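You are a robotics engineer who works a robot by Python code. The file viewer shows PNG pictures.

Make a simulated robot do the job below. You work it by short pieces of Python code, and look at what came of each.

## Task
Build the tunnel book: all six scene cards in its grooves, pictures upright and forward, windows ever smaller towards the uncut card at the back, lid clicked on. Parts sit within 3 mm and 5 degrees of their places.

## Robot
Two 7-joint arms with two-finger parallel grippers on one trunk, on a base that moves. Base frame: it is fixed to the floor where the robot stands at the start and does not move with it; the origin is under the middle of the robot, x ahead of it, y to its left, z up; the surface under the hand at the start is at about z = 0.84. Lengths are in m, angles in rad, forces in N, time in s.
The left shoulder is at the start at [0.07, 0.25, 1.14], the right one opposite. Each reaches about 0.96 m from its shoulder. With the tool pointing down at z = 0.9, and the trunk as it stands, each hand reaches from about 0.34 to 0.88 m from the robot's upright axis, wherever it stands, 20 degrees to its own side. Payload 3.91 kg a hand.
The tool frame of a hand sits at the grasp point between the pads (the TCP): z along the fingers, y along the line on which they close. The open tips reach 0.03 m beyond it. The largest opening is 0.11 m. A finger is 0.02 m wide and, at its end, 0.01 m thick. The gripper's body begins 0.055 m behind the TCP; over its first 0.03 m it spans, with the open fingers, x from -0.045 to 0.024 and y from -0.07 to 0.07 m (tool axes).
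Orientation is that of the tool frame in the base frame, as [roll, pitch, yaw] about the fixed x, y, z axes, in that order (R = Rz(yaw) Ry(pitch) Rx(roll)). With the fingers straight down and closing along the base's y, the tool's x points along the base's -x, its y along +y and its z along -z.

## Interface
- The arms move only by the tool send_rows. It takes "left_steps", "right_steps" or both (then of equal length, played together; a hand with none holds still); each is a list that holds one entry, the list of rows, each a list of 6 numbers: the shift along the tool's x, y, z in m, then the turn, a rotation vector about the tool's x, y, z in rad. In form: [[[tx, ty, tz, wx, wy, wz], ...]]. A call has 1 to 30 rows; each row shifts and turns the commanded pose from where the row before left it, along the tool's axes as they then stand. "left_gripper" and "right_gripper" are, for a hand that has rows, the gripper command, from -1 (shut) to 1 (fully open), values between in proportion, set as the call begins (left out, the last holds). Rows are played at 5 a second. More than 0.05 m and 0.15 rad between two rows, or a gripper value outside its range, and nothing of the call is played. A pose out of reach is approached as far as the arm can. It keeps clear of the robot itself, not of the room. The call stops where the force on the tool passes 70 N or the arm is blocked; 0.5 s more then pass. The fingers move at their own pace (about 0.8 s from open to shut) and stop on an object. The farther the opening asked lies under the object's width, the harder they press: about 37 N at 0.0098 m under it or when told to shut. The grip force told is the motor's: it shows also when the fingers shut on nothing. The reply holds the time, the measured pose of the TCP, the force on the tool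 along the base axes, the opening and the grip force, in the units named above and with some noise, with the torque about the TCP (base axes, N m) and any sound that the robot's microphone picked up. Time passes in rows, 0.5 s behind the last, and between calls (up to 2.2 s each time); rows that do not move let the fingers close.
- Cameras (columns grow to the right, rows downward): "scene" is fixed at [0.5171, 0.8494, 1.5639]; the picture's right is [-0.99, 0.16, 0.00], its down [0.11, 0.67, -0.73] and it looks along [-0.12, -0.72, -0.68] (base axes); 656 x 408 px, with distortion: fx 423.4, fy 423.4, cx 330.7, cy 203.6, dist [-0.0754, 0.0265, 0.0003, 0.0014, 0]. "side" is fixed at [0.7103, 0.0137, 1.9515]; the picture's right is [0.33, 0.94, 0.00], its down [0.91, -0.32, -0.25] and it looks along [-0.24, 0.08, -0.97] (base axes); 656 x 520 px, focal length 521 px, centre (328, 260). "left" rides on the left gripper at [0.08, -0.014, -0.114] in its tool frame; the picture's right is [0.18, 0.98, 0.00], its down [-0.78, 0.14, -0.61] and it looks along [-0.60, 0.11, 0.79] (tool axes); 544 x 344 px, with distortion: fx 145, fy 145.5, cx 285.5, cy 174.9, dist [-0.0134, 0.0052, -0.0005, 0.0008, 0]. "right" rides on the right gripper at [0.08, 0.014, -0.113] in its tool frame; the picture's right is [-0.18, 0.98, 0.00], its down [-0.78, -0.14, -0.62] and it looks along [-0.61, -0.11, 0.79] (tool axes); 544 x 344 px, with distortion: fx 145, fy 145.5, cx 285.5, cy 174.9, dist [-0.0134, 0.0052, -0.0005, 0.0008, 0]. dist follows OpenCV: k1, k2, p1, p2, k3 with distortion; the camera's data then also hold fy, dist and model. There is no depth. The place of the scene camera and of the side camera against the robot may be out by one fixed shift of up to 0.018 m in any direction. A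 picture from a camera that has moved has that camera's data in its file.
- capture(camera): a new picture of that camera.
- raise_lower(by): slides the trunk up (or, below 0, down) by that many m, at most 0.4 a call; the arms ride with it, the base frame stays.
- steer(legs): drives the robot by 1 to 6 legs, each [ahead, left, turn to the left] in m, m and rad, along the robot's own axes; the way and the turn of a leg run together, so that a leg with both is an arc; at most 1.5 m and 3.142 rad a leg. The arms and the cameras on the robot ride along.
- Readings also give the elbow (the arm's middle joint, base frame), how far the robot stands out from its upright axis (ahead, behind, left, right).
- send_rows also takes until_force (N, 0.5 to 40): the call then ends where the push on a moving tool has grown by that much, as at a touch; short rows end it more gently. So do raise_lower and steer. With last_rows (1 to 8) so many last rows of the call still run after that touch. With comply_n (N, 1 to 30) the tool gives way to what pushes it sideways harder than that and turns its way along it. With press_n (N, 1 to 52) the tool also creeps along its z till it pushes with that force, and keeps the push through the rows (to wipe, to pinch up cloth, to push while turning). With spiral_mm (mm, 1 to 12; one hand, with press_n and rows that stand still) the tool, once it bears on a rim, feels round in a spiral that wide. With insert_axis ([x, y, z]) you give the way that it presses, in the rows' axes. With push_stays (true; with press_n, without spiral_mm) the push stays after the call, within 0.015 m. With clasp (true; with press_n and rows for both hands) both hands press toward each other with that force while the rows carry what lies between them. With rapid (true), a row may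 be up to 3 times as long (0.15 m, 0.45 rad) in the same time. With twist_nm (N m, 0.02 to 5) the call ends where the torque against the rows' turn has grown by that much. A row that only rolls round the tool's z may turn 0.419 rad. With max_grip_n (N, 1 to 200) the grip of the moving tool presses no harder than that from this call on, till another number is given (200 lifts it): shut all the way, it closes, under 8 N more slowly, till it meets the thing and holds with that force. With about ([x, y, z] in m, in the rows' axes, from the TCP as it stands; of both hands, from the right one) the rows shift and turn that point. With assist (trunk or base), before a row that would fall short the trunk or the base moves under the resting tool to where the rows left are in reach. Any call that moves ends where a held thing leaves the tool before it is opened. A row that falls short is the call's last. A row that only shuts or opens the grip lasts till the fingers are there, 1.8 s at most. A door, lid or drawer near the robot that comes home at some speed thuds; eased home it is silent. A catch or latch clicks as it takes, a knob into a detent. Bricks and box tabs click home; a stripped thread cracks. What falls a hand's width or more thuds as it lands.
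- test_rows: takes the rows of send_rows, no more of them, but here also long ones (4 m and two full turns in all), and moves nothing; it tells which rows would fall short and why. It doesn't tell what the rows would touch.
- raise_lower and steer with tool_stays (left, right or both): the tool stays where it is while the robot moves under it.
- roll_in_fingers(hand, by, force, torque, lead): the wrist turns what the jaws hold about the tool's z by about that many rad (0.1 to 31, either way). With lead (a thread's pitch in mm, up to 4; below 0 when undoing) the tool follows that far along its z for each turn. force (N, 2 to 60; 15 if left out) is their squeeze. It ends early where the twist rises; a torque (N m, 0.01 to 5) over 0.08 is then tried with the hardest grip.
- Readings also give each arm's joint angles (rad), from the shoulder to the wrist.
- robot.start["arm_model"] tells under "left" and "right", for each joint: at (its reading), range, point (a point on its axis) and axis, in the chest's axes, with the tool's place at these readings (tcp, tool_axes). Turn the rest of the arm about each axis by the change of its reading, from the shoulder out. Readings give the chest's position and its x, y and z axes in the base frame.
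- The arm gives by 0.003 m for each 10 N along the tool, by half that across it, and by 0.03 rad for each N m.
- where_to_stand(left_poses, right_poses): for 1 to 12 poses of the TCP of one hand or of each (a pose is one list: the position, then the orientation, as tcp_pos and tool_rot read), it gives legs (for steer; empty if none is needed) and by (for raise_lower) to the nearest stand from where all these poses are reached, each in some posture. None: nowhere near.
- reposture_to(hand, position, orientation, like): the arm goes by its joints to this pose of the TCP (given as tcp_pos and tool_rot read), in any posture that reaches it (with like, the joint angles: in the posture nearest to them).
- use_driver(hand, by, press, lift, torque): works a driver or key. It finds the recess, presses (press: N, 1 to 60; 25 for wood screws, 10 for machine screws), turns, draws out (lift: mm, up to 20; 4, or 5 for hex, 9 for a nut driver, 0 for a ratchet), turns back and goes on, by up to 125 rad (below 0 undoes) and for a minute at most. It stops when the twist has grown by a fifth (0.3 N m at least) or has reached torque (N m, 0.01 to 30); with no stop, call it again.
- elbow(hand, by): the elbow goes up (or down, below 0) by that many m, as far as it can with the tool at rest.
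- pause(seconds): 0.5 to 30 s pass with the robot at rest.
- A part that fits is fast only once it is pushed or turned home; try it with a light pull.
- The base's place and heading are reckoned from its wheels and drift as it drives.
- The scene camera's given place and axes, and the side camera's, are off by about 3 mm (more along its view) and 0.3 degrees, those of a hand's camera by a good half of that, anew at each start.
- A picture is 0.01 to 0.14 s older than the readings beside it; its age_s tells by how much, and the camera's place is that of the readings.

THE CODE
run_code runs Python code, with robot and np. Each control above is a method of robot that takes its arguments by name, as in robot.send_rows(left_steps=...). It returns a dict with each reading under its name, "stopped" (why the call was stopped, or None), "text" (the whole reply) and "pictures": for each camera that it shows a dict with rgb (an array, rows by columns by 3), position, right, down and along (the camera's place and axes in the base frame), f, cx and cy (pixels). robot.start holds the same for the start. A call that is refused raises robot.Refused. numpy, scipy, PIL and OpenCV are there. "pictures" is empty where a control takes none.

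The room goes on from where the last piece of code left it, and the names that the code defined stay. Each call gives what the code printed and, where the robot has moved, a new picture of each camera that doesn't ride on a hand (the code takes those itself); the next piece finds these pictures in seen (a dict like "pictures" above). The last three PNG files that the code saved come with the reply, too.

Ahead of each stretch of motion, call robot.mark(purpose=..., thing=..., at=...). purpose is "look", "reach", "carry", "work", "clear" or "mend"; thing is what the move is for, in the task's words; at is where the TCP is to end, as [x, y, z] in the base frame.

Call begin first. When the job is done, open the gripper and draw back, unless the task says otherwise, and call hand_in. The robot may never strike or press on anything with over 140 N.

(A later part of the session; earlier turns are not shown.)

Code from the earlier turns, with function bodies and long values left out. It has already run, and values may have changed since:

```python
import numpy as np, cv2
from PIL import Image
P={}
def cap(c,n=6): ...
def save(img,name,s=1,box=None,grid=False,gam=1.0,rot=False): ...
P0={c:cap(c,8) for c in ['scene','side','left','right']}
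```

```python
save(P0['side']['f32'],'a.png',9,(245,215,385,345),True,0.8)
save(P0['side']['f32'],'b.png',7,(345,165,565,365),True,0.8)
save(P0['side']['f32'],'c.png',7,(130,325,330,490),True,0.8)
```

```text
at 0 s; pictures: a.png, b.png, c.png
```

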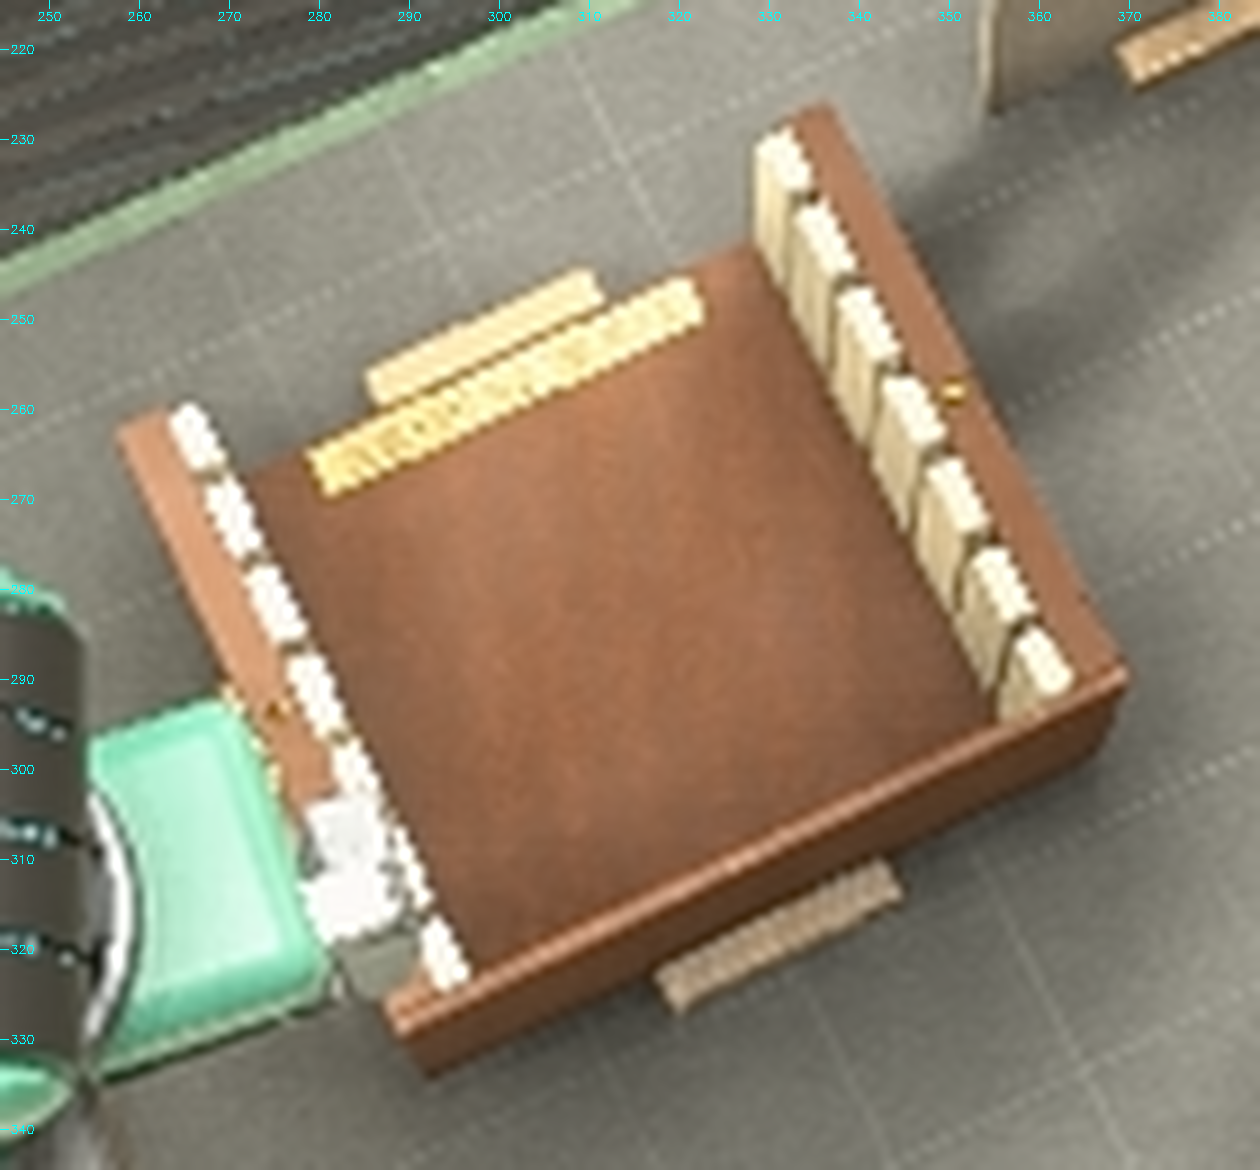

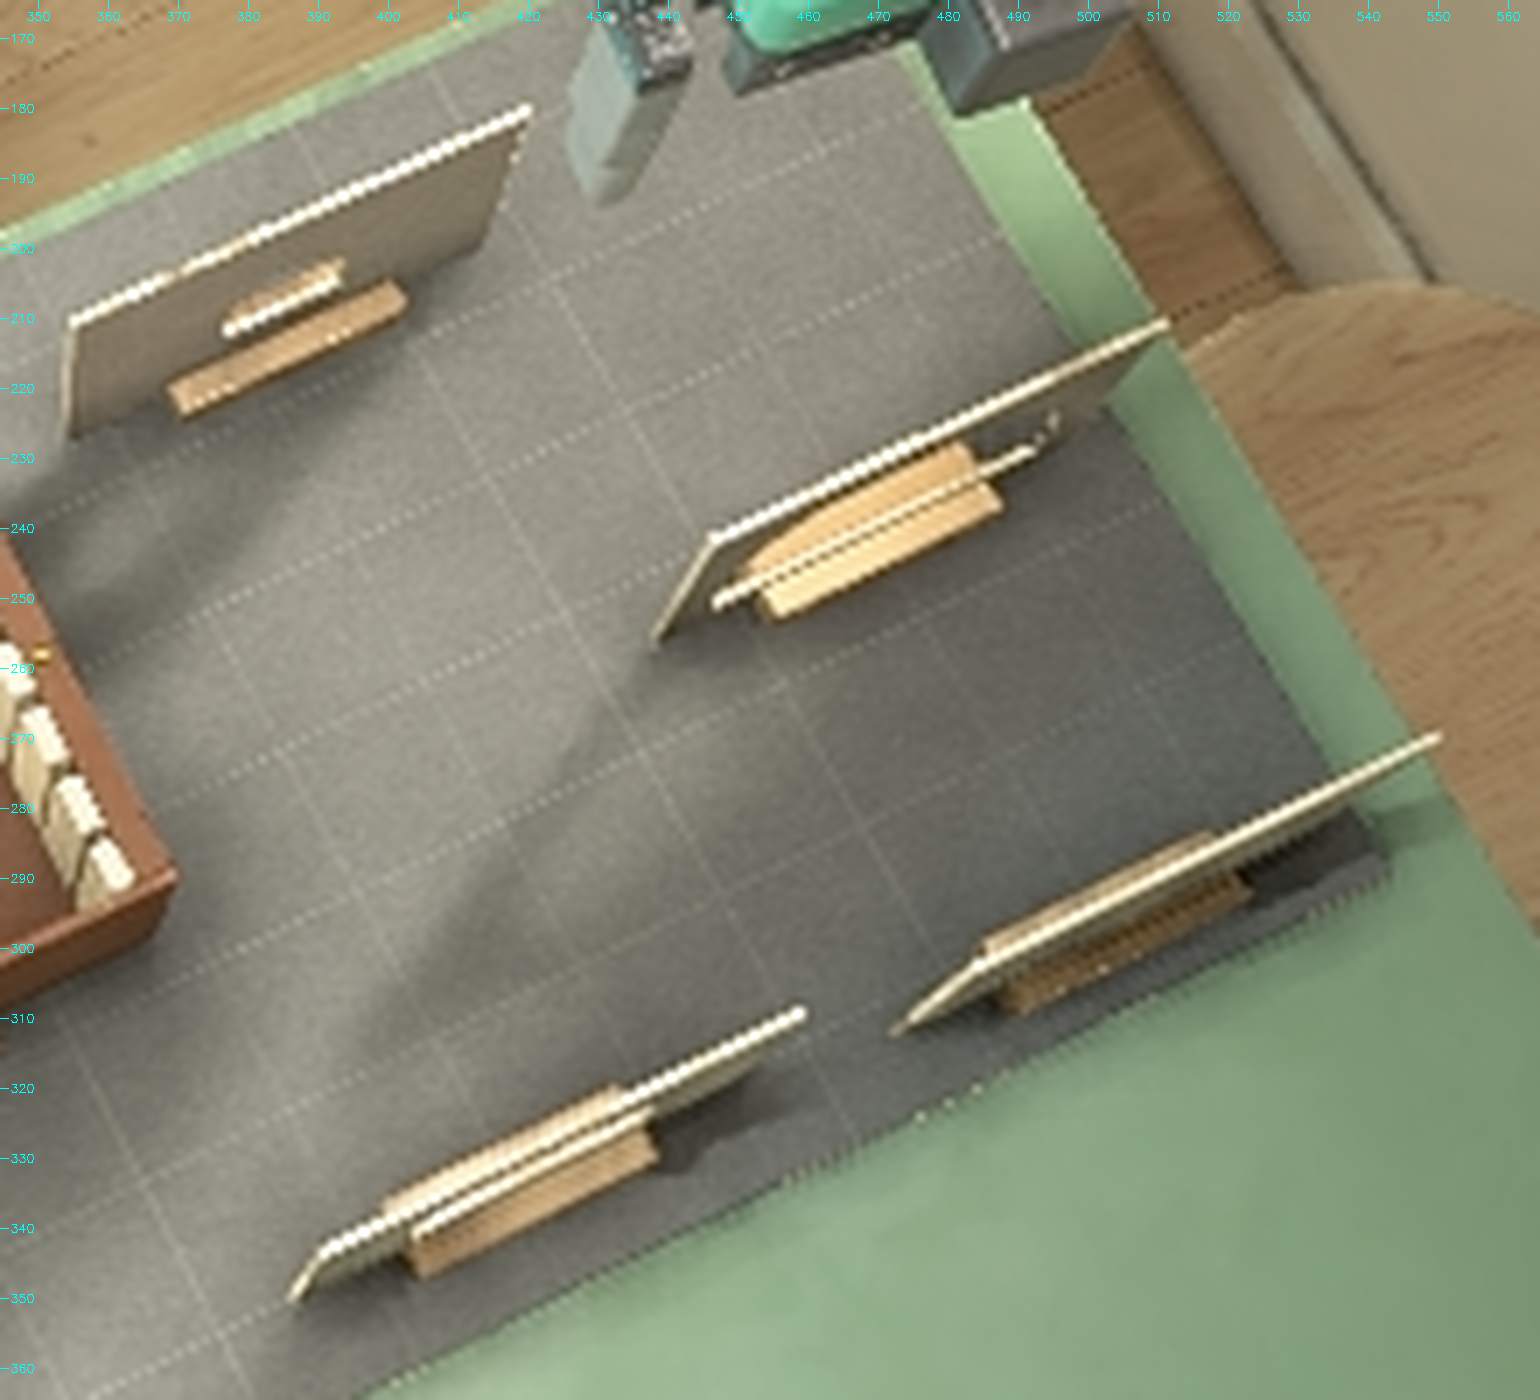

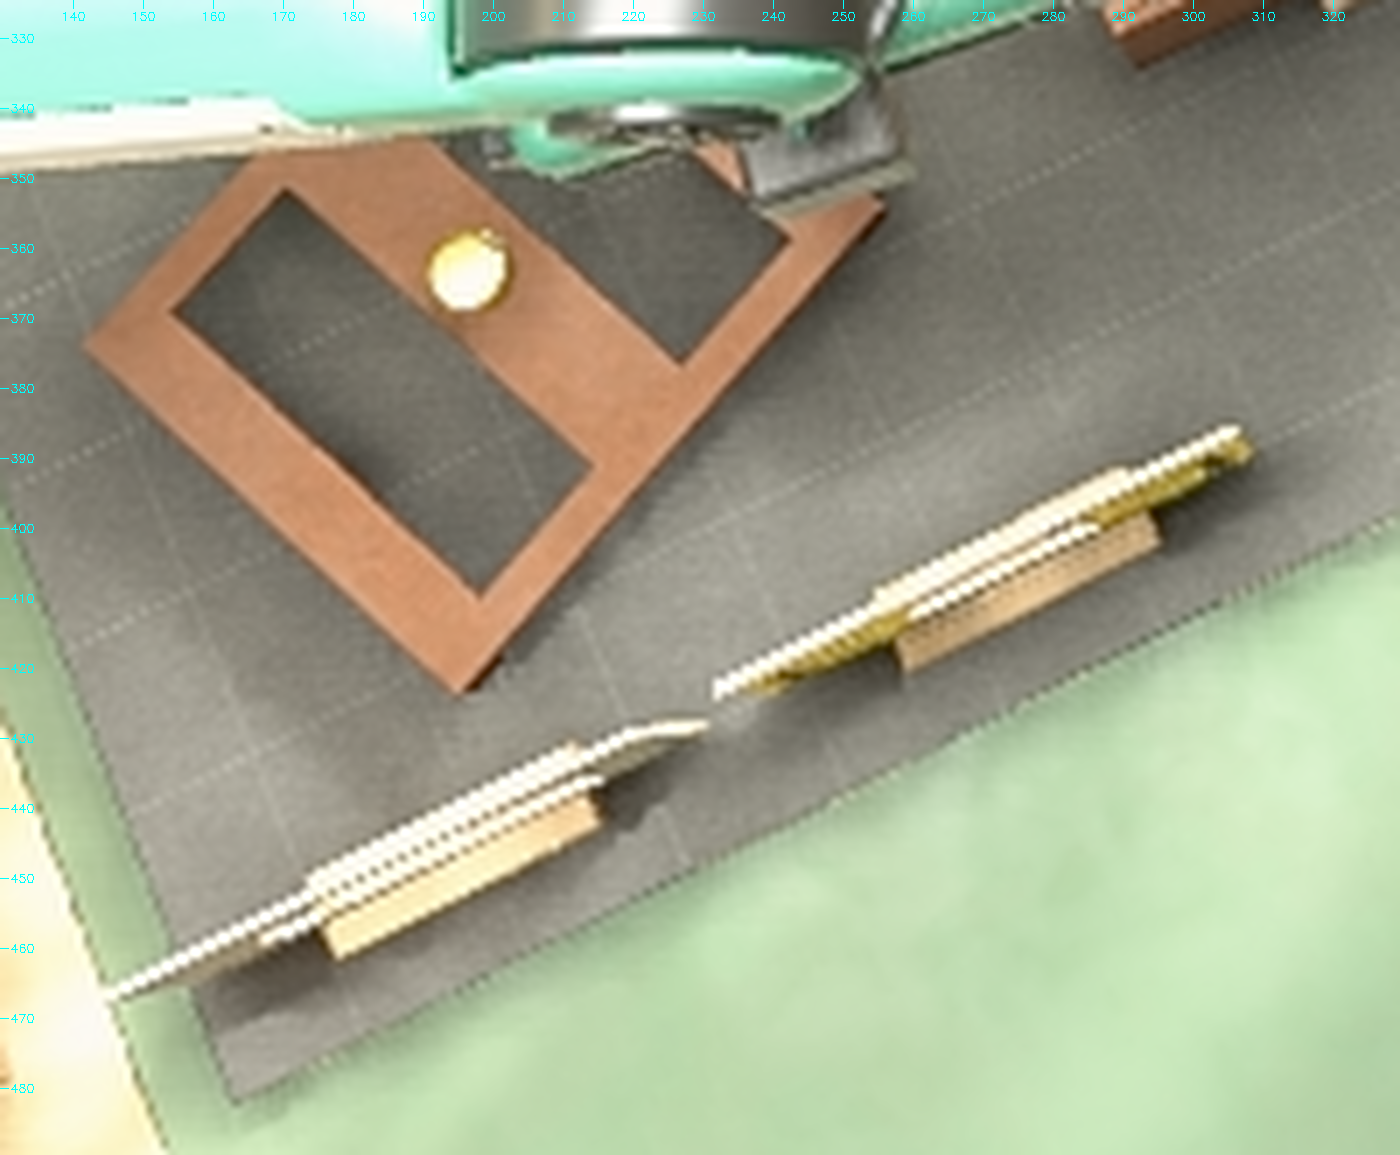

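```python
from scipy.spatial.transform import Rotation as Rot
from scipy.optimize import least_squares
np.set_printoptions(precision=4,suppress=True,linewidth=160)
def camR(p): 
    R=np.stack([p['right'],p['down'],p['along']],1).astype(float)
    u,_,vt=np.linalg.svd(R); return u@vt
def proj(p,X,d=None):
    X=np.atleast_2d(X); R=camR(p); c=np.array(p['position'],float)
    if d is not None:
        c=c+R@d[:3]; R=R@Rot.from_rotvec(d[3:6]).as_matrix()
    q=(X-c)@R; x=q[:,0]/q[:,2]; y=q[:,1]/q[:,2]
    if 'dist' in p:
        k1,k2,p1,p2,k3=p['dist']; r2=x*x+y*y; f=1+k1*r2+k2*r2*r2+k3*r2**3
        x,y=x*f+2*p1*x*y+p2*(r2+2*x*x), y*f+p1*(r2+2*y*y)+2*p2*x*y
    return np.stack([p['f']*x+p['cx']+OFF,p.get('fy',p['f'])*y+p['cy']+OFF],1)
OFF=0.0
def ray(p,uv,d=None):
    K=np.array([[p['f'],0,p['cx']+OFF],[0,p.get('fy',p['f']),p['cy']+OFF],[0,0,1]])
    n=cv2.undistortPointsIter(np.array(uv,float).reshape(-1,1,2),K,np.array(p.get('dist',np.zeros(5)),float),None,None,(3,50,1e-9)).reshape(-1,2)
    R=camR(p); c=np.array(p['position'],float)
    if d is not None:
        c=c+R@d[:3]; R=R@Rot.from_rotvec(d[3:6]).as_matrix()
    v=np.c_[n,np.ones(len(n))]@R.T
    return c,v/np.linalg.norm(v,axis=1)[:,None]
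def Z(s,x0,y0,dct): return {k:np.array([x0+v[0]/s-.5,y0+v[1]/s-.5]) for k,v in dct.items()}
obs={'side':{**Z(9,245,215,dict(bFR=(118,432),bFL=(825,100),bBL=(1130,675),bBR=(400,1035),pL=(952,391),pR=(275,712),bBRb=(430,1080))),
 **Z(7,345,165,dict(NR=(70,322),NL=(531,109),NRb=(66,437),NLb=(480,247),GR=(711,540),GL=(1168,323),TR=(322,1252),TL=(806,1012),BR=(975,967),BL=(1441,736),BRb=(893,1034))),
 **Z(7,130,325,dict(YR=(714,690),YL=(1240,430),RR=(103,997),RL=(635,732),l2=(83,345),l3=(462,695),l4=(884,203),kn=(467,272)))},
 'scene':Z(5,180,90,dict(NR=(825,541),NL=(938,787),NLb=(917,947),GR=(573,835),GL=(671,1182),TR=(180,561),BR=(198,926),BL=(243,1302),bBR=(387,318),bBL=(446,550),bBLb=(464,688),bFLb=(770,630),pR=(535,295),pL=(605,508),l3=(207,193),l2=(415,110),l1=(585,230),l4=(365,330),kn=(390,183))),
 'left':Z(5,0,30,dict(NR=(1035,111),NL=(1457,140),GR=(1399,510),GL=(1708,526),BR=(1400,737),BL=(1648,746),TL=(1319,715),YR=(480,680),YL=(752,691),RR=(135,664),RL=(437,678),bFR=(436,96),bFL=(935,138),bBL=(1037,518),bBR=(678,498),bFLb=(1035,143),bBLb=(1102,456),pR=(582,331),pL=(973,355),l1=(277,131),l2=(47,290),l3=(430,559),l4=(627,458),kn=(325,390))),
 'right':Z(4,170,0,dict(TR=(919,548),TL=(1268,458),YR=(346,692),YL=(581,631),BR=(1388,447),BRb=(1180,412),bBR=(575,421),bBL=(987,290),pR=(555,226),pL=(1030,40),l1=(212,205),l2=(40,456),l3=(242,617),l4=(419,450),kn=(218,462)))}
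names=sorted({k for o in obs.values() for k in o if sum(k in oo for oo in obs.values())>=2})
cams=list(obs)
def tri(rs):
    A=np.zeros((3,3));b=np.zeros(3)
    for c,v in rs:
        v=v.ravel();M=np.eye(3)-np.outer(v,v);A+=M;b+=M@c
    return np.linalg.solve(A,b)
for OFF in (0.0,-0.5):
    X0=np.array([tri([ray(P0[c],obs[c][n]) for c in cams if n in obs[c]]) for n in names])
    def res(x):
        D=x[:24].reshape(4,6);X=x[24:].reshape(-1,3);r=[]
        for i,c in enumerate(cams):
            idx=[j for j,n in enumerate(names) if n in obs[c]]
            r.append(((proj(P0[c],X[idx],D[i])-np.array([obs[c][names[j]] for j in idx]))/0.4).ravel())
            r.append(D[i]/(np.array([.01]*3+[.004]*3) if i<2 else np.array([.0015]*3+[.003]*3)))
        return np.concatenate(r)
    s=least_squares(res,np.r_[np.zeros(24),X0.ravel()],loss='soft_l1')
    D=s.x[:24].reshape(4,6);X=dict(zip(names,s.x[24:].reshape(-1,3)))
    print(OFF,s.cost)
    for i,c in enumerate(cams): print(c,D[i],camR(P0[c])@D[i,:3])
for n in names: print(n,X[n],[ (c,np.round(proj(P0[c],X[n],D[i])[0]-obs[c][n],1).tolist()) for i,c in enumerate(cams) if n in obs[c]])
for k in 'NGTBYR':
    v=X[k+'L']-X[k+'R']; print(k,(X[k+'L']+X[k+'R'])/2,np.linalg.norm(v),np.degrees(np.arctan2(-v[0],v[1])))
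for a,b in [('bFR','bFL'),('bBR','bBL'),('pR','pL'),('bFR','bBR'),('bFL','bBL'),('l1','l2'),('l2','l3'),('l3','l4'),('l4','l1')]:
    v=X[b]-X[a]; print(a,b,np.linalg.norm(v),np.degrees(np.arctan2(v[1],v[0])))
```

```text
0.0 23.17365711885851
side [ 0.0083  0.0009 -0.0052  0.0001 -0.     -0.0014] [0.0048 0.0071 0.0047]
scene [-0.0026  0.0066 -0.0115 -0.002   0.0015 -0.0028] [0.0046 0.0124 0.003 ]
left [-0.0009 -0.0001 -0.0002 -0.001  -0.0026  0.0026] [ 0.     -0.0009  0.0001]
right [ 0.0004 -0.0003  0.     -0.0008  0.0002 -0.0023] [-0.0002  0.0005 -0.0002]
-0.5 21.780005772128675
side [ 0.0089  0.0006 -0.0071  0.0004 -0.0003 -0.0017] [0.0052 0.0076 0.0067]
scene [-0.0035  0.0063 -0.0139 -0.0018  0.0007 -0.0031] [0.0057 0.0138 0.0049]
left [-0.0009 -0.0002  0.     -0.0014 -0.0026  0.0031] [ 0.     -0.0009 -0.0001]
right [ 0.0004 -0.0003 -0.0001 -0.0004  0.0002 -0.0017] [-0.0002  0.0005 -0.0001]
BL [0.6298 0.52   0.9512] [('side', [-0.2, -0.1]), ('scene', [-0.1, 0.0]), ('left', [0.1, 0.1])]
BR [0.6476 0.3686 0.9518] [('side', [0.1, 0.0]), ('scene', [0.1, 0.0]), ('left', [-0.2, -0.3]), ('right', [0.0, 0.1])]
BRb [0.6515 0.3702 0.8548] [('side', [0.0, -0.1]), ('right', [-0.1, 0.1])]
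GL [0.4909 0.4979 0.952 ] [('side', [-0.1, -0.0]), ('scene', [0.1, 0.0]), ('left', [-0.0, 0.2])]
GR [0.5086 0.3468 0.9525] [('side', [0.2, 0.0]), ('scene', [-0.0, -0.0]), ('left', [-0.2, -0.2])]
NL [0.3677 0.3465 0.9546] [('side', [-0.0, -0.1]), ('scene', [0.2, 0.1]), ('left', [-0.2, 0.2])]
NLb [0.3712 0.3459 0.8533] [('side', [-0.1, -0.4]), ('scene', [-0.3, 0.1])]
NR [0.3849 0.1952 0.9498] [('side', [0.0, 0.3]), ('scene', [-0.3, -0.4]), ('left', [0.4, -0.4])]
RL [ 0.7046 -0.1837  0.9503] [('side', [0.1, 0.1]), ('left', [-0.1, -0.1])]
RR [ 0.7215 -0.3312  0.9533] [('side', [-0.2, -0.2]), ('left', [0.1, 0.3])]
TL [0.6432 0.3197 0.9503] [('side', [0.0, -0.3]), ('left', [0.0, 0.4]), ('right', [-0.1, -0.0])]
TR [0.6617 0.1682 0.9513] [('side', [0.1, 0.2]), ('scene', [0.1, -0.1]), ('right', [0.0, -0.1])]
YL [ 0.6836 -0.0096  0.9489] [('side', [-0.3, 0.1]), ('left', [0.0, -0.1]), ('right', [0.6, -0.0])]
YR [ 0.7016 -0.1607  0.9502] [('side', [0.4, 0.1]), ('left', [-0.2, -0.2]), ('right', [-0.2, 0.0])]
bBL [0.5486 0.1687 0.9421] [('side', [-0.2, 0.2]), ('scene', [-0.2, -0.0]), ('left', [0.1, -0.1]), ('right', [0.1, -0.1])]
bBLb [0.5475 0.1695 0.8546] [('scene', [0.3, 0.2]), ('left', [-0.3, 0.5])]
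bBR [ 0.5698 -0.0073  0.9418] [('side', [0.0, -0.5]), ('scene', [-0.4, 0.1]), ('left', [-0.0, 0.1]), ('right', [-0.2, -0.0])]
bFL [0.4005 0.1509 0.9392] [('side', [0.4, 0.3]), ('left', [-0.1, -0.3])]
bFLb [0.4009 0.1529 0.8549] [('scene', [0.0, 0.0]), ('left', [-0.0, 0.0])]
bFR [ 0.4216 -0.0253  0.9406] [('side', [0.0, 0.0]), ('left', [-0.0, -0.0])]
kn [ 0.5672 -0.2057  0.894 ] [('side', [-0.0, -0.1]), ('scene', [-0.1, 0.3]), ('left', [-0.1, 0.1]), ('right', [-0.0, 0.0])]
l1 [ 0.4576 -0.165   0.8778] [('scene', [-0.0, -0.0]), ('left', [0.1, 0.3]), ('right', [-0.2, -0.2])]
l2 [ 0.5487 -0.3203  0.8752] [('side', [0.2, 0.3]), ('scene', [0.5, -0.2]), ('left', [0.0, -0.4]), ('right', [0.1, 0.3])]
l3 [ 0.6772 -0.2434  0.8749] [('side', [-0.4, -0.2]), ('scene', [-0.0, 0.2]), ('left', [0.0, 0.0]), ('right', [0.3, 0.4])]
l4 [ 0.5858 -0.0897  0.8763] [('side', [-0.4, 0.1]), ('scene', [0.0, -0.1]), ('left', [0.0, 0.0]), ('right', [0.6, -0.1])]
pL [0.4753 0.1538 0.9451] [('side', [0.1, 0.0]), ('scene', [0.5, -0.5]), ('left', [0.2, 0.0]), ('right', [-0.1, 0.1])]
pR [ 0.4951 -0.0112  0.9451] [('side', [0.2, 0.0]), ('scene', [-0.3, 0.0]), ('left', [-0.0, 0.0]), ('right', [-0.1, -0.2])]
N [0.3763 0.2709 0.9522] 0.15232125871465146 6.503987485632866
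G [0.4997 0.4223 0.9523] 0.15222419393862197 6.681616949813012
T [0.6524 0.2439 0.9508] 0.1526434937074987 6.96278768320123
B [0.6387 0.4443 0.9515] 0.15242867880447952 6.716174366051218
Y [ 0.6926 -0.0851  0.9495] 0.15213679486843565 6.785585839781289
R [ 0.7131 -0.2575  0.9518] 0.14846277950520578 6.540716951379318
bFR bFL 0.17754997151052493 96.85369099195937
bBR bBL 0.17728546789617855 96.88049791935047
pR pL 0.1661579532877907 96.84438505767493
bFR bBR 0.14928217906435154 6.947017847274659
bFL bBL 0.14922111662157275 6.847312845495722
l1 l2 0.18002426487372533 -59.599096873044914
l2 l3 0.1497421874171006 30.920221062196696
l3 l4 0.17876660163292374 120.74151453033765
l4 l1 0.14868043633782238 -149.5570239697221
at 0 s; pictures: none, as the robot has not moved
```

```python
DD=dict(zip(cams,D))
th=np.radians(6.82); U=np.array([np.cos(th),np.sin(th),0]); V=np.array([-np.sin(th),np.cos(th),0]); Zv=np.array([0,0,1.])
def rect(p,O,a,b,ra,rb,res_=0.0004,d=None):
    A=np.arange(ra[0],ra[1],res_);B=np.arange(rb[0],rb[1],res_)
    AA,BB=np.meshgrid(A,B); Xs=O+AA[...,None]*a+BB[...,None]*b
    uv=proj(p,Xs.reshape(-1,3),d).reshape(len(B),len(A),2).astype(np.float32)
    return np.clip(cv2.remap(p['f32'].astype(np.float32),uv[...,0],uv[...,1],cv2.INTER_CUBIC),0,255).astype(np.uint8)
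C={k:(X[k+'L']+X[k+'R'])/2 for k in 'NGTBYR'}
rows=[]
for c in ['left','right','side','scene']:
    row=[]
    for k in 'RGTYNB':
        O=C[k].copy(); O[2]=0.951
        sgn=np.sign((P0[c]['position']-O)@U)
        im=rect(P0[c],O+sgn*0.0015*U,-V,-Zv,(-0.085,0.085),(-0.01,0.11),0.00055,DD[c]).copy()
        cv2.putText(im,k+' '+c,(3,14),0,0.5,(0,255,255),1); row.append(im)
    rows.append(np.hstack(row))
Image.fromarray(np.vstack(rows)).save('a.png')
BC=(X['bFL']+X['bFR']+X['bBL']+X['bBR'])/4; print(BC)
ims=[]
for c,sg in [('left',-1),('scene',-1),('right',1),('side',1)]:
    im=rect(P0[c],BC+sg*0.070*V,U,-Zv,(-0.085,0.085),(-0.015,0.10),0.00022,DD[c]).copy()
    for t in range(-80,81,10):
        x=int((t/1000+.085)/.00022); cv2.line(im,(x,0),(x,10),(0,255,255),1); cv2.putText(im,str(t),(x-10,22),0,0.4,(0,255,255),1)
    ims.append(im)
Image.fromarray(np.vstack([np.hstack(ims[:2]),np.hstack(ims[2:])])).save('b.png')
ims=[]
for c in ['left','scene','right','side']:
    im=rect(P0[c],BC,U,-V,(-0.085,0.085),(-0.1,0.10),0.00028,DD[c]).copy()
    for t in range(-80,81,10):
        x=int((t/1000+.085)/.00028); cv2.line(im,(x,0),(x,10),(0,255,255),1); cv2.putText(im,str(t),(x-10,22),0,0.35,(0,255,255),1)
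    for t in range(-90,91,10):
        x=int((t/1000+.1)/.00028); cv2.line(im,(0,x),(10,x),(0,255,255),1); cv2.putText(im,str(-t),(12,x+4),0,0.35,(0,255,255),1)
    ims.append(im)
Image.fromarray(np.vstack([np.hstack(ims[:2]),np.hstack(ims[2:])])).save('c.png')
```

```text
[0.4851 0.0718 0.9409]
at 0 s; pictures: a.png, b.png, c.png
```

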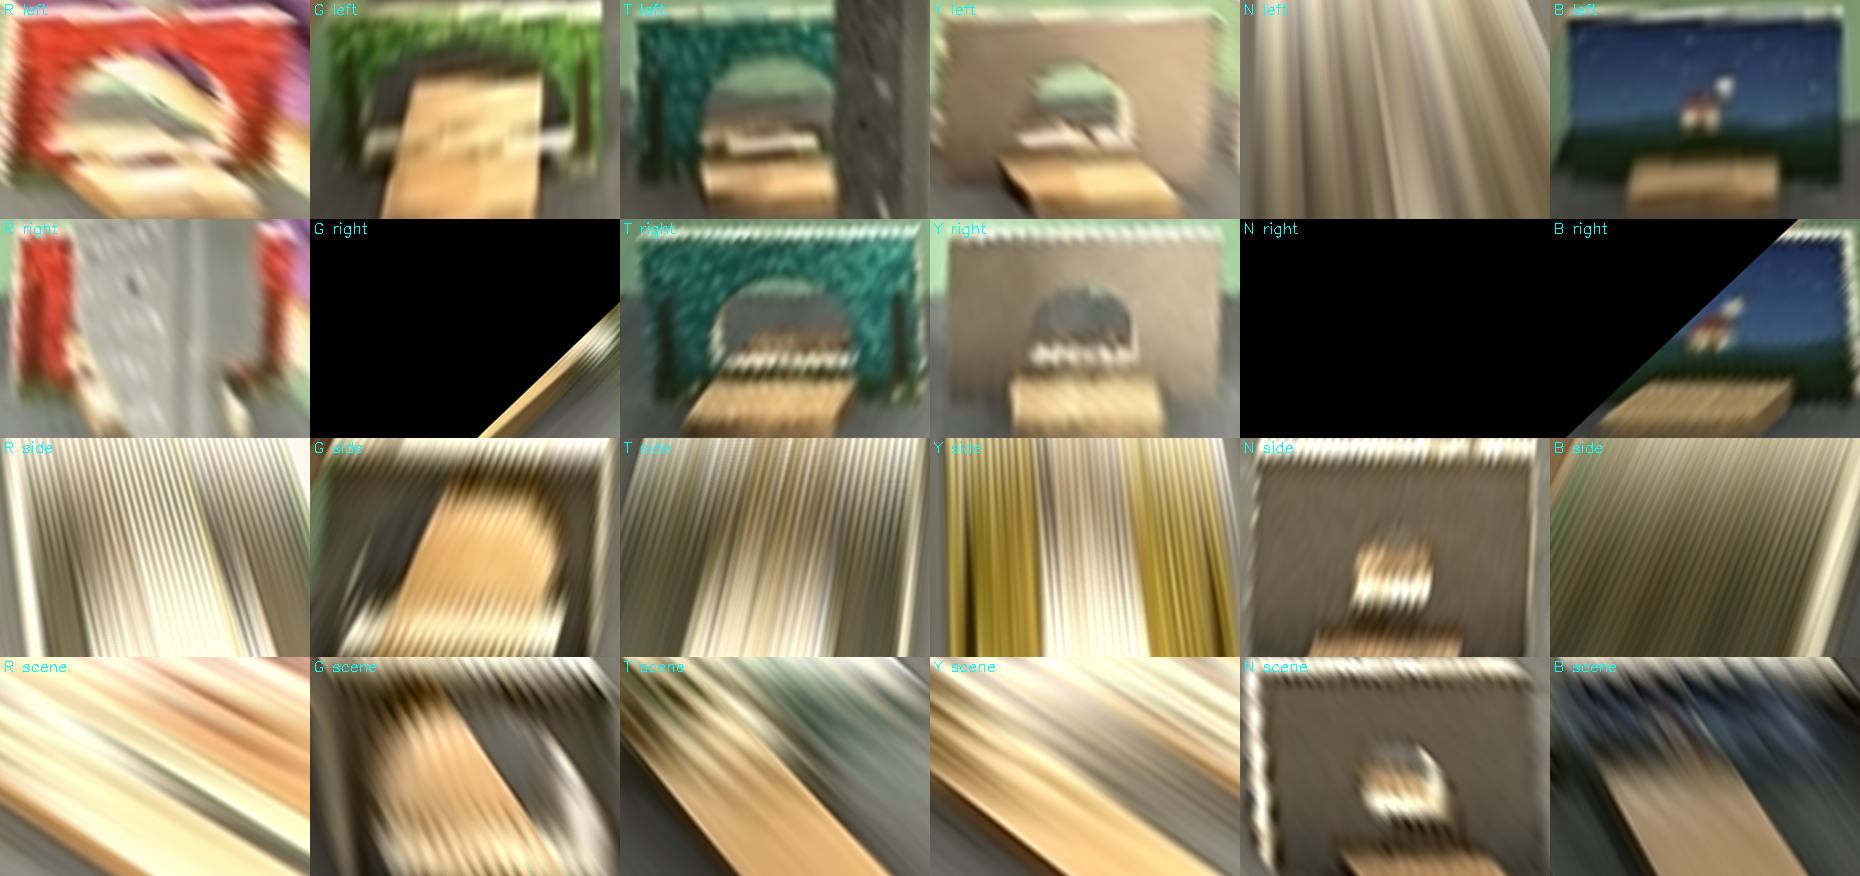

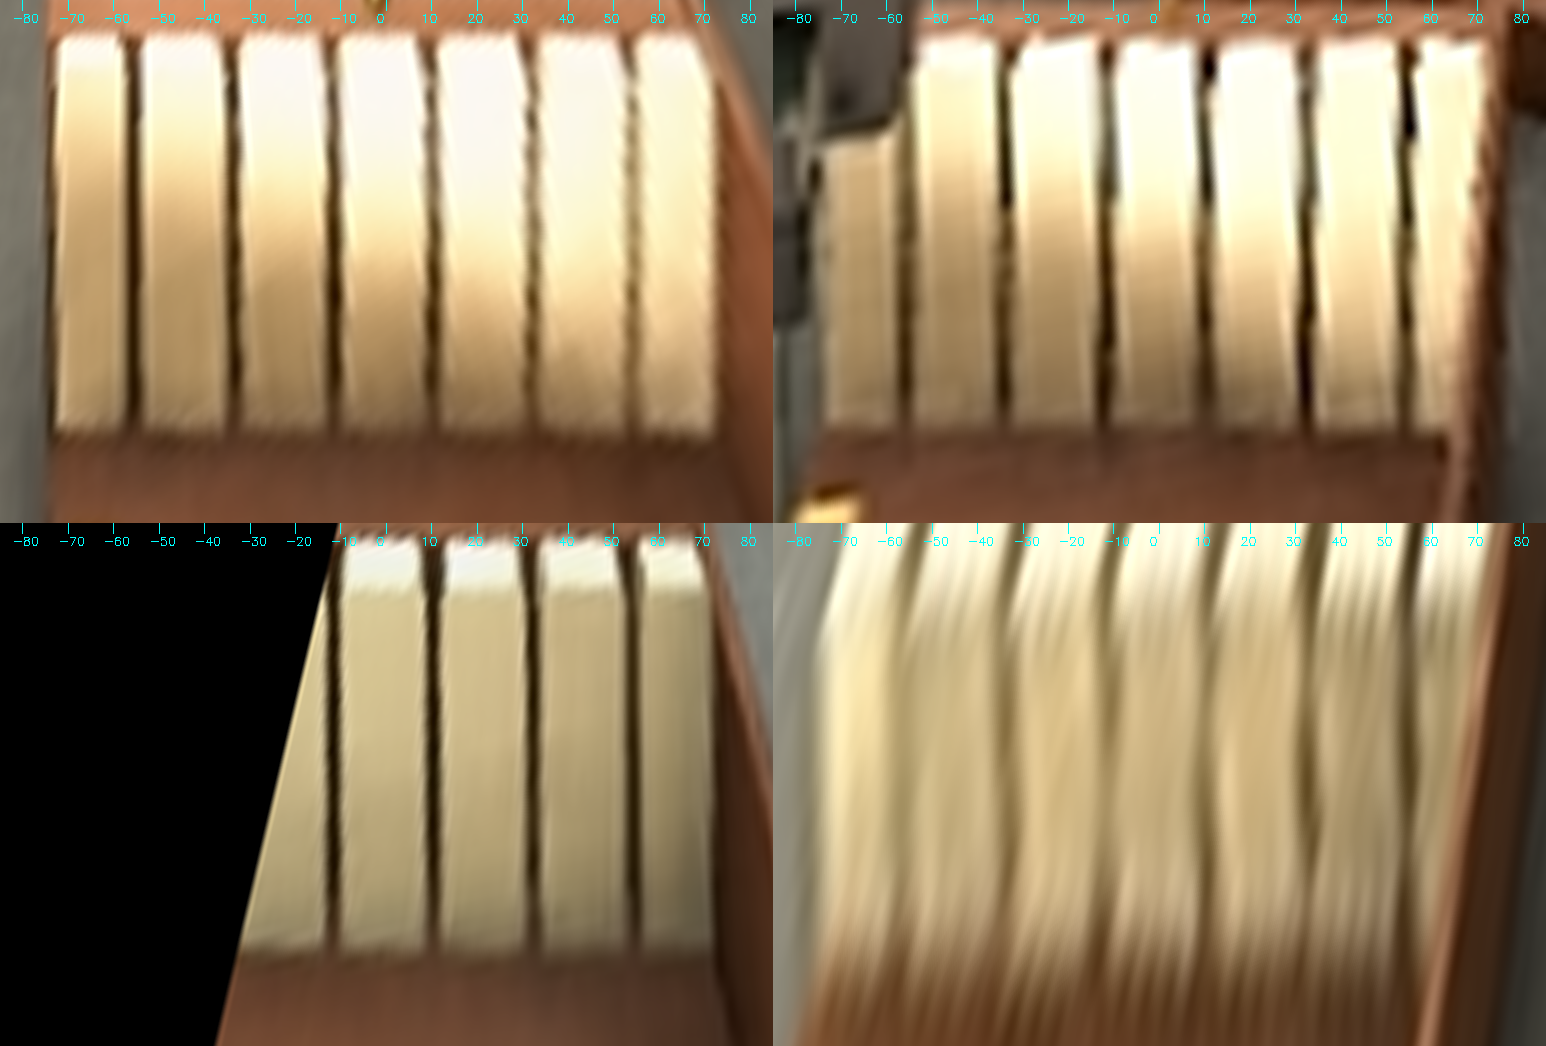

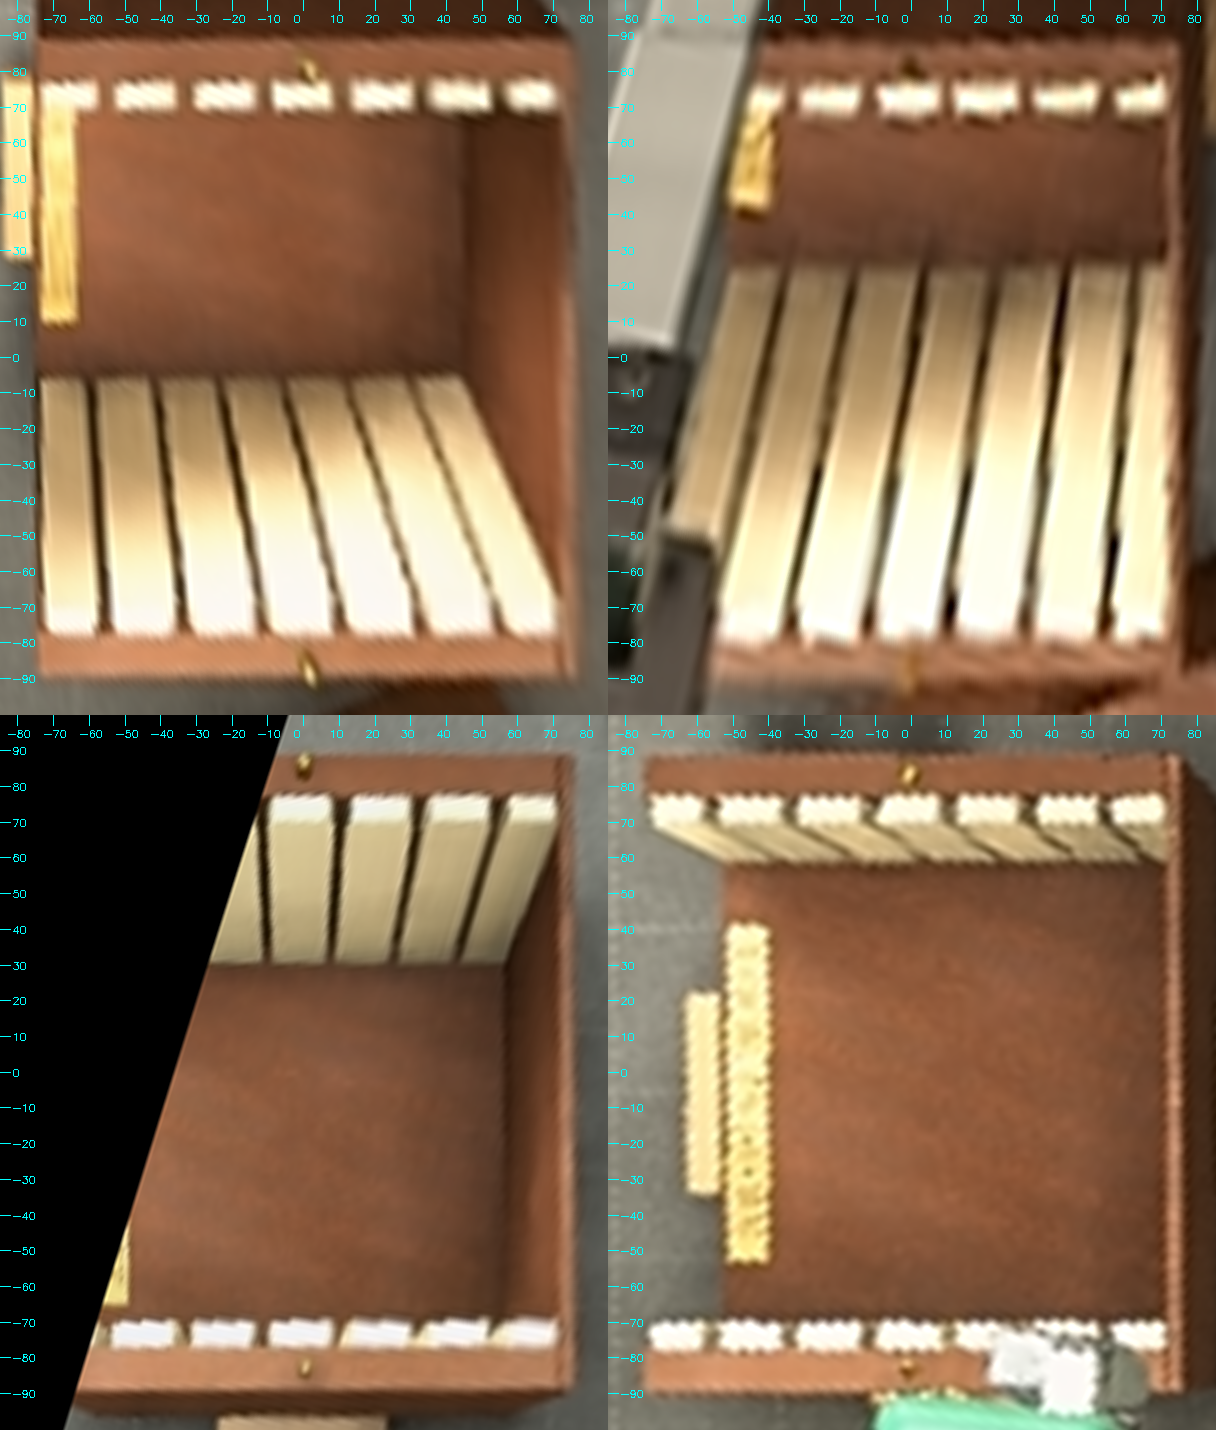

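```python
ST=dict(robot.start)
def Rof(rpy): return Rot.from_euler('xyz',rpy).as_matrix()
def Rdown(yaw_deg): return Rot.from_euler('xyz',[np.pi,0,np.radians(yaw_deg)]).as_matrix()
def pose(h): return np.array(ST[h+'_tcp_pos'],float),Rof(ST[h+'_tool_rot'])
def torows(p0,R0,poses):
    rows=[];p,R=p0,R0
    for q,S in poses:
        rows.append([float(x) for x in np.r_[R.T@(q-p),Rot.from_matrix(R.T@S).as_rotvec()]]); p,R=q,S
    return rows
def yawof(R): return np.degrees(np.arctan2(R[1,0],R[0,0]))
def test(h,wps):
    p,R=pose(h); y=yawof(R)%360; ps=[]
    for q,yy in wps:
        n=int(abs(yy-y)//100)+1
        for i in range(1,n+1): ps.append((p+(np.array(q)-p)*i/n,Rdown(y+(yy-y)*i/n)))
        p=np.array(q);y=yy
    r=robot.test_rows(**{h+'_steps':[torows(*pose(h),ps)]}); print(h,r['text'])
def at(k,z): return np.r_[C[k][:2],z]
def gr(i,z): return np.r_[(BC+U*(-0.0557+0.022*i))[:2],z]
A=96.82
test('left',[(at('B',1.02),A),(at('B',.96),A),(at('B',1.06),A),(gr(5,1.06),A),(gr(5,.965),A),(gr(5,1.02),A),(at('N',1.02),A),(at('N',.96),A),(at('N',1.07),A),(gr(4,1.07),A),(gr(4,.965),A)])
test('right',[(at('Y',1.02),A),(at('Y',.96),A),(at('Y',1.07),A),(gr(3,1.07),A-180),(gr(3,.965),A-180)])
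test('right',[(at('Y',1.02),A),(at('Y',.96),A),(at('Y',1.07),A),(gr(3,1.07),A+180),(gr(3,.965),A+180)])
test('right',[(at('Y',1.02),A-180),(at('Y',.96),A-180),(at('Y',1.07),A-180),(gr(3,1.07),A),(gr(3,.965),A)])
test('right',[(at('Y',1.02),A+180),(at('Y',.96),A+180),(at('Y',1.07),A+180),(gr(3,1.07),A),(gr(3,.965),A)])
test('right',[(at('R',1.02),A),(at('R',.96),A),(at('R',1.07),A),(gr(1,1.07),A),(gr(1,.965),A)])
test('right',[(at('R',1.02),A+180),(at('R',.96),A+180),(at('R',1.07),A+180),(gr(1,1.07),A+180),(gr(1,.965),A+180)])
```

```text
left every row is in reach
right every row is in reach
right right hand would fall short: row 5, 6 (row 5: joint 7 at its end (1 is at the shoulder); short by 0.026 m and 0.314 rad; another posture of the arm reaches the last pose; with assist the robot looks for a place from which the rows are in reach)
right every row is in reach
right right hand would fall short: row 1, 2, 3, 4 (row 1: joint 7 at its end (1 is at the shoulder); short by 0.072 m and 0.75 rad; another posture of the arm reaches the last pose; with assist the robot looks for a place from which the rows are in reach)
right every row is in reach
right right hand would fall short: row 1, 2, 3, 4, 5 (row 1: joint 7 at its end (1 is at the shoulder); short by 0.133 m and 0.855 rad; another posture of the arm reaches the last pose; with assist the robot looks for a place from which the rows are in reach)
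at 0 s; pictures: scene, side
```

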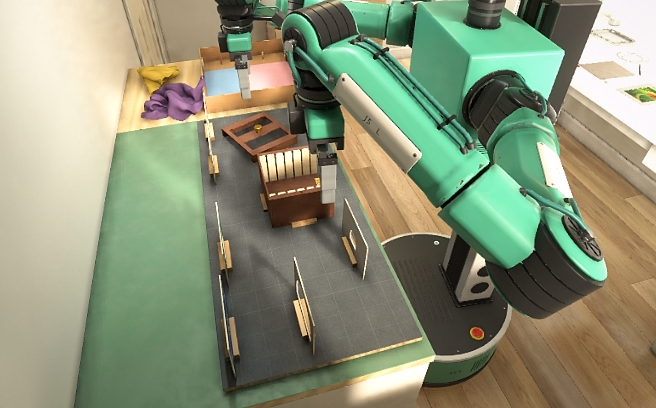

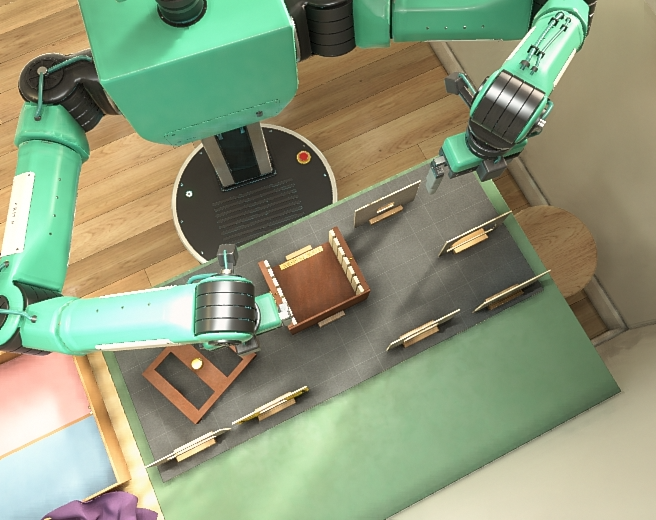

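```python
def cap(c,n=6):
    ims=[];ps=[]
    for i in range(n):
        p=robot.capture(camera=c)['pictures'][c]; ims.append(p['rgb'].astype(np.float32)); ps.append(p)
    q=dict(p); q['f32']=np.mean(ims,0); q['rgb']=np.clip(q['f32'],0,255).astype(np.uint8)
    for k in('position','right','down','along'): q[k]=np.mean([x[k] for x in ps],0)
    q['sd']=np.std([np.r_[x['position'],x['along']] for x in ps],0); q['cam']=c
    if c in('left','right'): q['tcp']=pose(c); q['gap']=ST[c+'_finger_gap']
    return q
def dense(p0,y0,wps,blend=0.04):
    # wps: (pos, yaw[, blend]) ; rounded corners
    Q=[np.r_[p0,y0]]+[np.r_[w[0],w[1]] for w in wps]; Bl=[0]+[(w[2] if len(w)>2 else blend) for w in wps]
    pts=[Q[0]]
    for i in range(1,len(Q)-1):
        a,b,c=Q[i-1],Q[i],Q[i+1]
        la=np.linalg.norm((b-a)[:3])+1e-9; lc=np.linalg.norm((c-b)[:3])+1e-9
        fa=min(Bl[i]/la,0.5 if i>1 else 0.9); fc=min(Bl[i]/lc,0.5 if i<len(Q)-2 else 0.9)
        s,e=b+(a-b)*fa,b+(c-b)*fc
        pts+=list(np.linspace(pts[-1],s,40)[1:])
        for t in np.linspace(0,1,30)[1:]: pts.append((1-t)**2*s+2*t*(1-t)*b+t*t*e)
    pts+=list(np.linspace(pts[-1],Q[-1],40)[1:])
    return np.array(pts)
def plan(h,wps,v=0.04,w=0.135,n=None,ramp=3,Rend=None):
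    p0,R0=pose(h); y0=yawof(R0); y0+=360*np.round((YAW[h]-y0)/360)
    pts=dense(p0,y0,wps)
    ds=np.maximum(np.linalg.norm(np.diff(pts[:,:3],axis=0),axis=1)/v,np.abs(np.radians(np.diff(pts[:,3])))/w)+1e-9
    S=np.r_[0,np.cumsum(ds)]
    if n is None:
        for n in range(2,60):
            t=np.arange(n)+.5
            if np.minimum(1,np.minimum(t,n-t)/ramp).sum()>=S[-1]: break
    t=np.arange(n)+.5; vel=np.minimum(1,np.minimum(t,n-t)/ramp); fr=np.cumsum(vel)/vel.sum()
    E0=Rot.from_matrix(Rdown(y0).T@R0).as_rotvec(); E1=np.zeros(3) if Rend is None else np.array(Rend)
    out=[]
    for f in fr:
        q=np.array([np.interp(f*S[-1],S,pts[:,j]) for j in range(4)])
        out.append((q[:3],Rdown(q[3])@Rot.from_rotvec((1-f)*E0+f*E1).as_matrix()))
    return torows(p0,R0,out),out
YAW={'left':180.,'right':180.}
def gcmd(mm): return float(np.clip(mm/55.-1,-1,1))
def show(r,hs=('left','right')):
    print('t',r.get('time_s'),'stopped',r.get('stopped'),{k:v for k,v in r.items() if k not in robot.start and k!='pictures'})
    for h in hs:
        p,R=pose(h); y=yawof(R); e=Rot.from_matrix(Rdown(y).T@R).as_rotvec()
        print(h,'p',p,'uv',np.round([(p-BC)@U*1e3,(p-BC)@V*1e3],1),'yaw %.2f'%y,'tilt',np.round(e[:2],4),'F',r[h+'_ft_force'],'T',r[h+'_ft_torque'],'gap',r[h+'_finger_gap'],'grip',r[h+'_gripper_force'],'\n   j',r[h+'_joint angles'])
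def send(**kw):
    r=robot.send_rows(**kw); ST.update({k:v for k,v in r.items() if k!='pictures'}); return r
def move(h,wps,grip=None,v=0.04,w=0.135,ramp=3,Rend=None,hold=0,n=None,**kw):
    rows,_=plan(h,wps,v,w,n=n,ramp=ramp,Rend=Rend); rows+= [[0.]*6]*hold
    assert len(rows)<=30,len(rows)
    kw[h+'_steps']=[rows]
    if grip is not None: kw[h+'_gripper']=gcmd(grip)
    r=send(**kw); YAW[h]=wps[-1][1]; show(r,(h,)); return r
ZH=1.006
wl=[(at('G',1.05)+np.array([-.004,-.006,0]),A),(at('G',ZH),A)]
wr=[(at('R',1.05)+np.array([-.01,.012,0]),A),(at('R',ZH),A)]
n=max(len(plan('left',wl)[0]),len(plan('right',wr)[0]))
rl=plan('left',wl,n=n)[0]; rr=plan('right',wr,n=n)[0]
print(n,robot.test_rows(left_steps=[rl],right_steps=[rr])['text'])
robot.mark(purpose='reach',thing='scene cards with the two largest windows (green, red)',at=at('G',ZH).tolist())
r=send(left_steps=[rl],right_steps=[rr],left_gripper=gcmd(26),right_gripper=gcmd(26)); YAW={'left':A,'right':A}
print(r['text']); show(r); print(at('G',ZH),at('R',ZH))
L1=cap('left',8);R1=cap('right',8); print(L1['sd'],R1['sd'])
save(L1['f32'],'a.png',3,None,True,0.8); save(R1['f32'],'b.png',3,None,True,0.8)
```

```text
15 every row is in reach
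time_s: 4.2
left_tcp_pos: [0.4988, 0.4198, 1.0085]
left_tool_rot: [-3.14, 0.0, 1.693]
left_ft_force: [-0.2, -0.2, -0.8]
left_ft_torque: [-0.01, -0.01, 0.0]
left_finger_gap: 0.0256
left_gripper_force: 0.2
left_joint angles: [1.623, 1.304, -1.47, 1.967, 1.641, -1.703, -0.78]
left_elbow: [0.194, 0.6327, 1.1505]
right_tcp_pos: [0.711, -0.2588, 1.0057]
right_tool_rot: [3.141, 0.004, 1.69]
right_ft_force: [0.0, -0.4, -1.0]
right_ft_torque: [0.0, 0.01, -0.04]
right_finger_gap: 0.0263
right_gripper_force: 0.2
right_joint angles: [1.635, 0.63, -1.525, 1.288, -1.548, 1.663, -1.028]
right_elbow: [0.4021, -0.4705, 1.1642]
left joints allow a turn about the tool's z of: [2.094, -3.665]
right joints allow a turn about the tool's z of: [4.014, -1.92]
trunk travel left (down, up): [-0.575, 0.365]
robot x, y, heading: [-0.0028, 0.0001, 0.002]
stands out: [0.77, 0.29, 0.705, 0.543]
chest position: [0.0033, 0.0003, 1.14]
chest axes: [[1.0, 0.0, -0.0038], [0.0, 1.0, -0.0006], [0.0038, 0.0006, 1.0]]
t 4.2 stopped None {"left joints allow a turn about the tool's z of": [2.094, -3.665], "right joints allow a turn about the tool's z of": [4.014, -1.92]}
left p [0.4988 0.4198 1.0085] uv [ 54.9 344. ] yaw 97.00 tilt [0.0016 0.    ] F [-0.2, -0.2, -0.8] T [-0.01, -0.01, 0.0] gap 0.0256 grip 0.2 
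   j [1.623, 1.304, -1.47, 1.967, 1.641, -1.703, -0.78]
right p [ 0.711  -0.2588  1.0057] uv [ 185. -355.] yaw 96.83 tilt [-0.0006 -0.004 ] F [0.0, -0.4, -1.0] T [0.0, 0.01, -0.04] gap 0.0263 grip 0.2 
   j [1.635, 0.63, -1.525, 1.288, -1.548, 1.663, -1.028]
[0.4997 0.4223 1.006 ] [ 0.7131 -0.2575  1.006 ]
[0. 0. 0. 0. 0. 0.] [0. 0. 0. 0. 0. 0.]
at 4 s; pictures: scene, side, a.png, b.png
```

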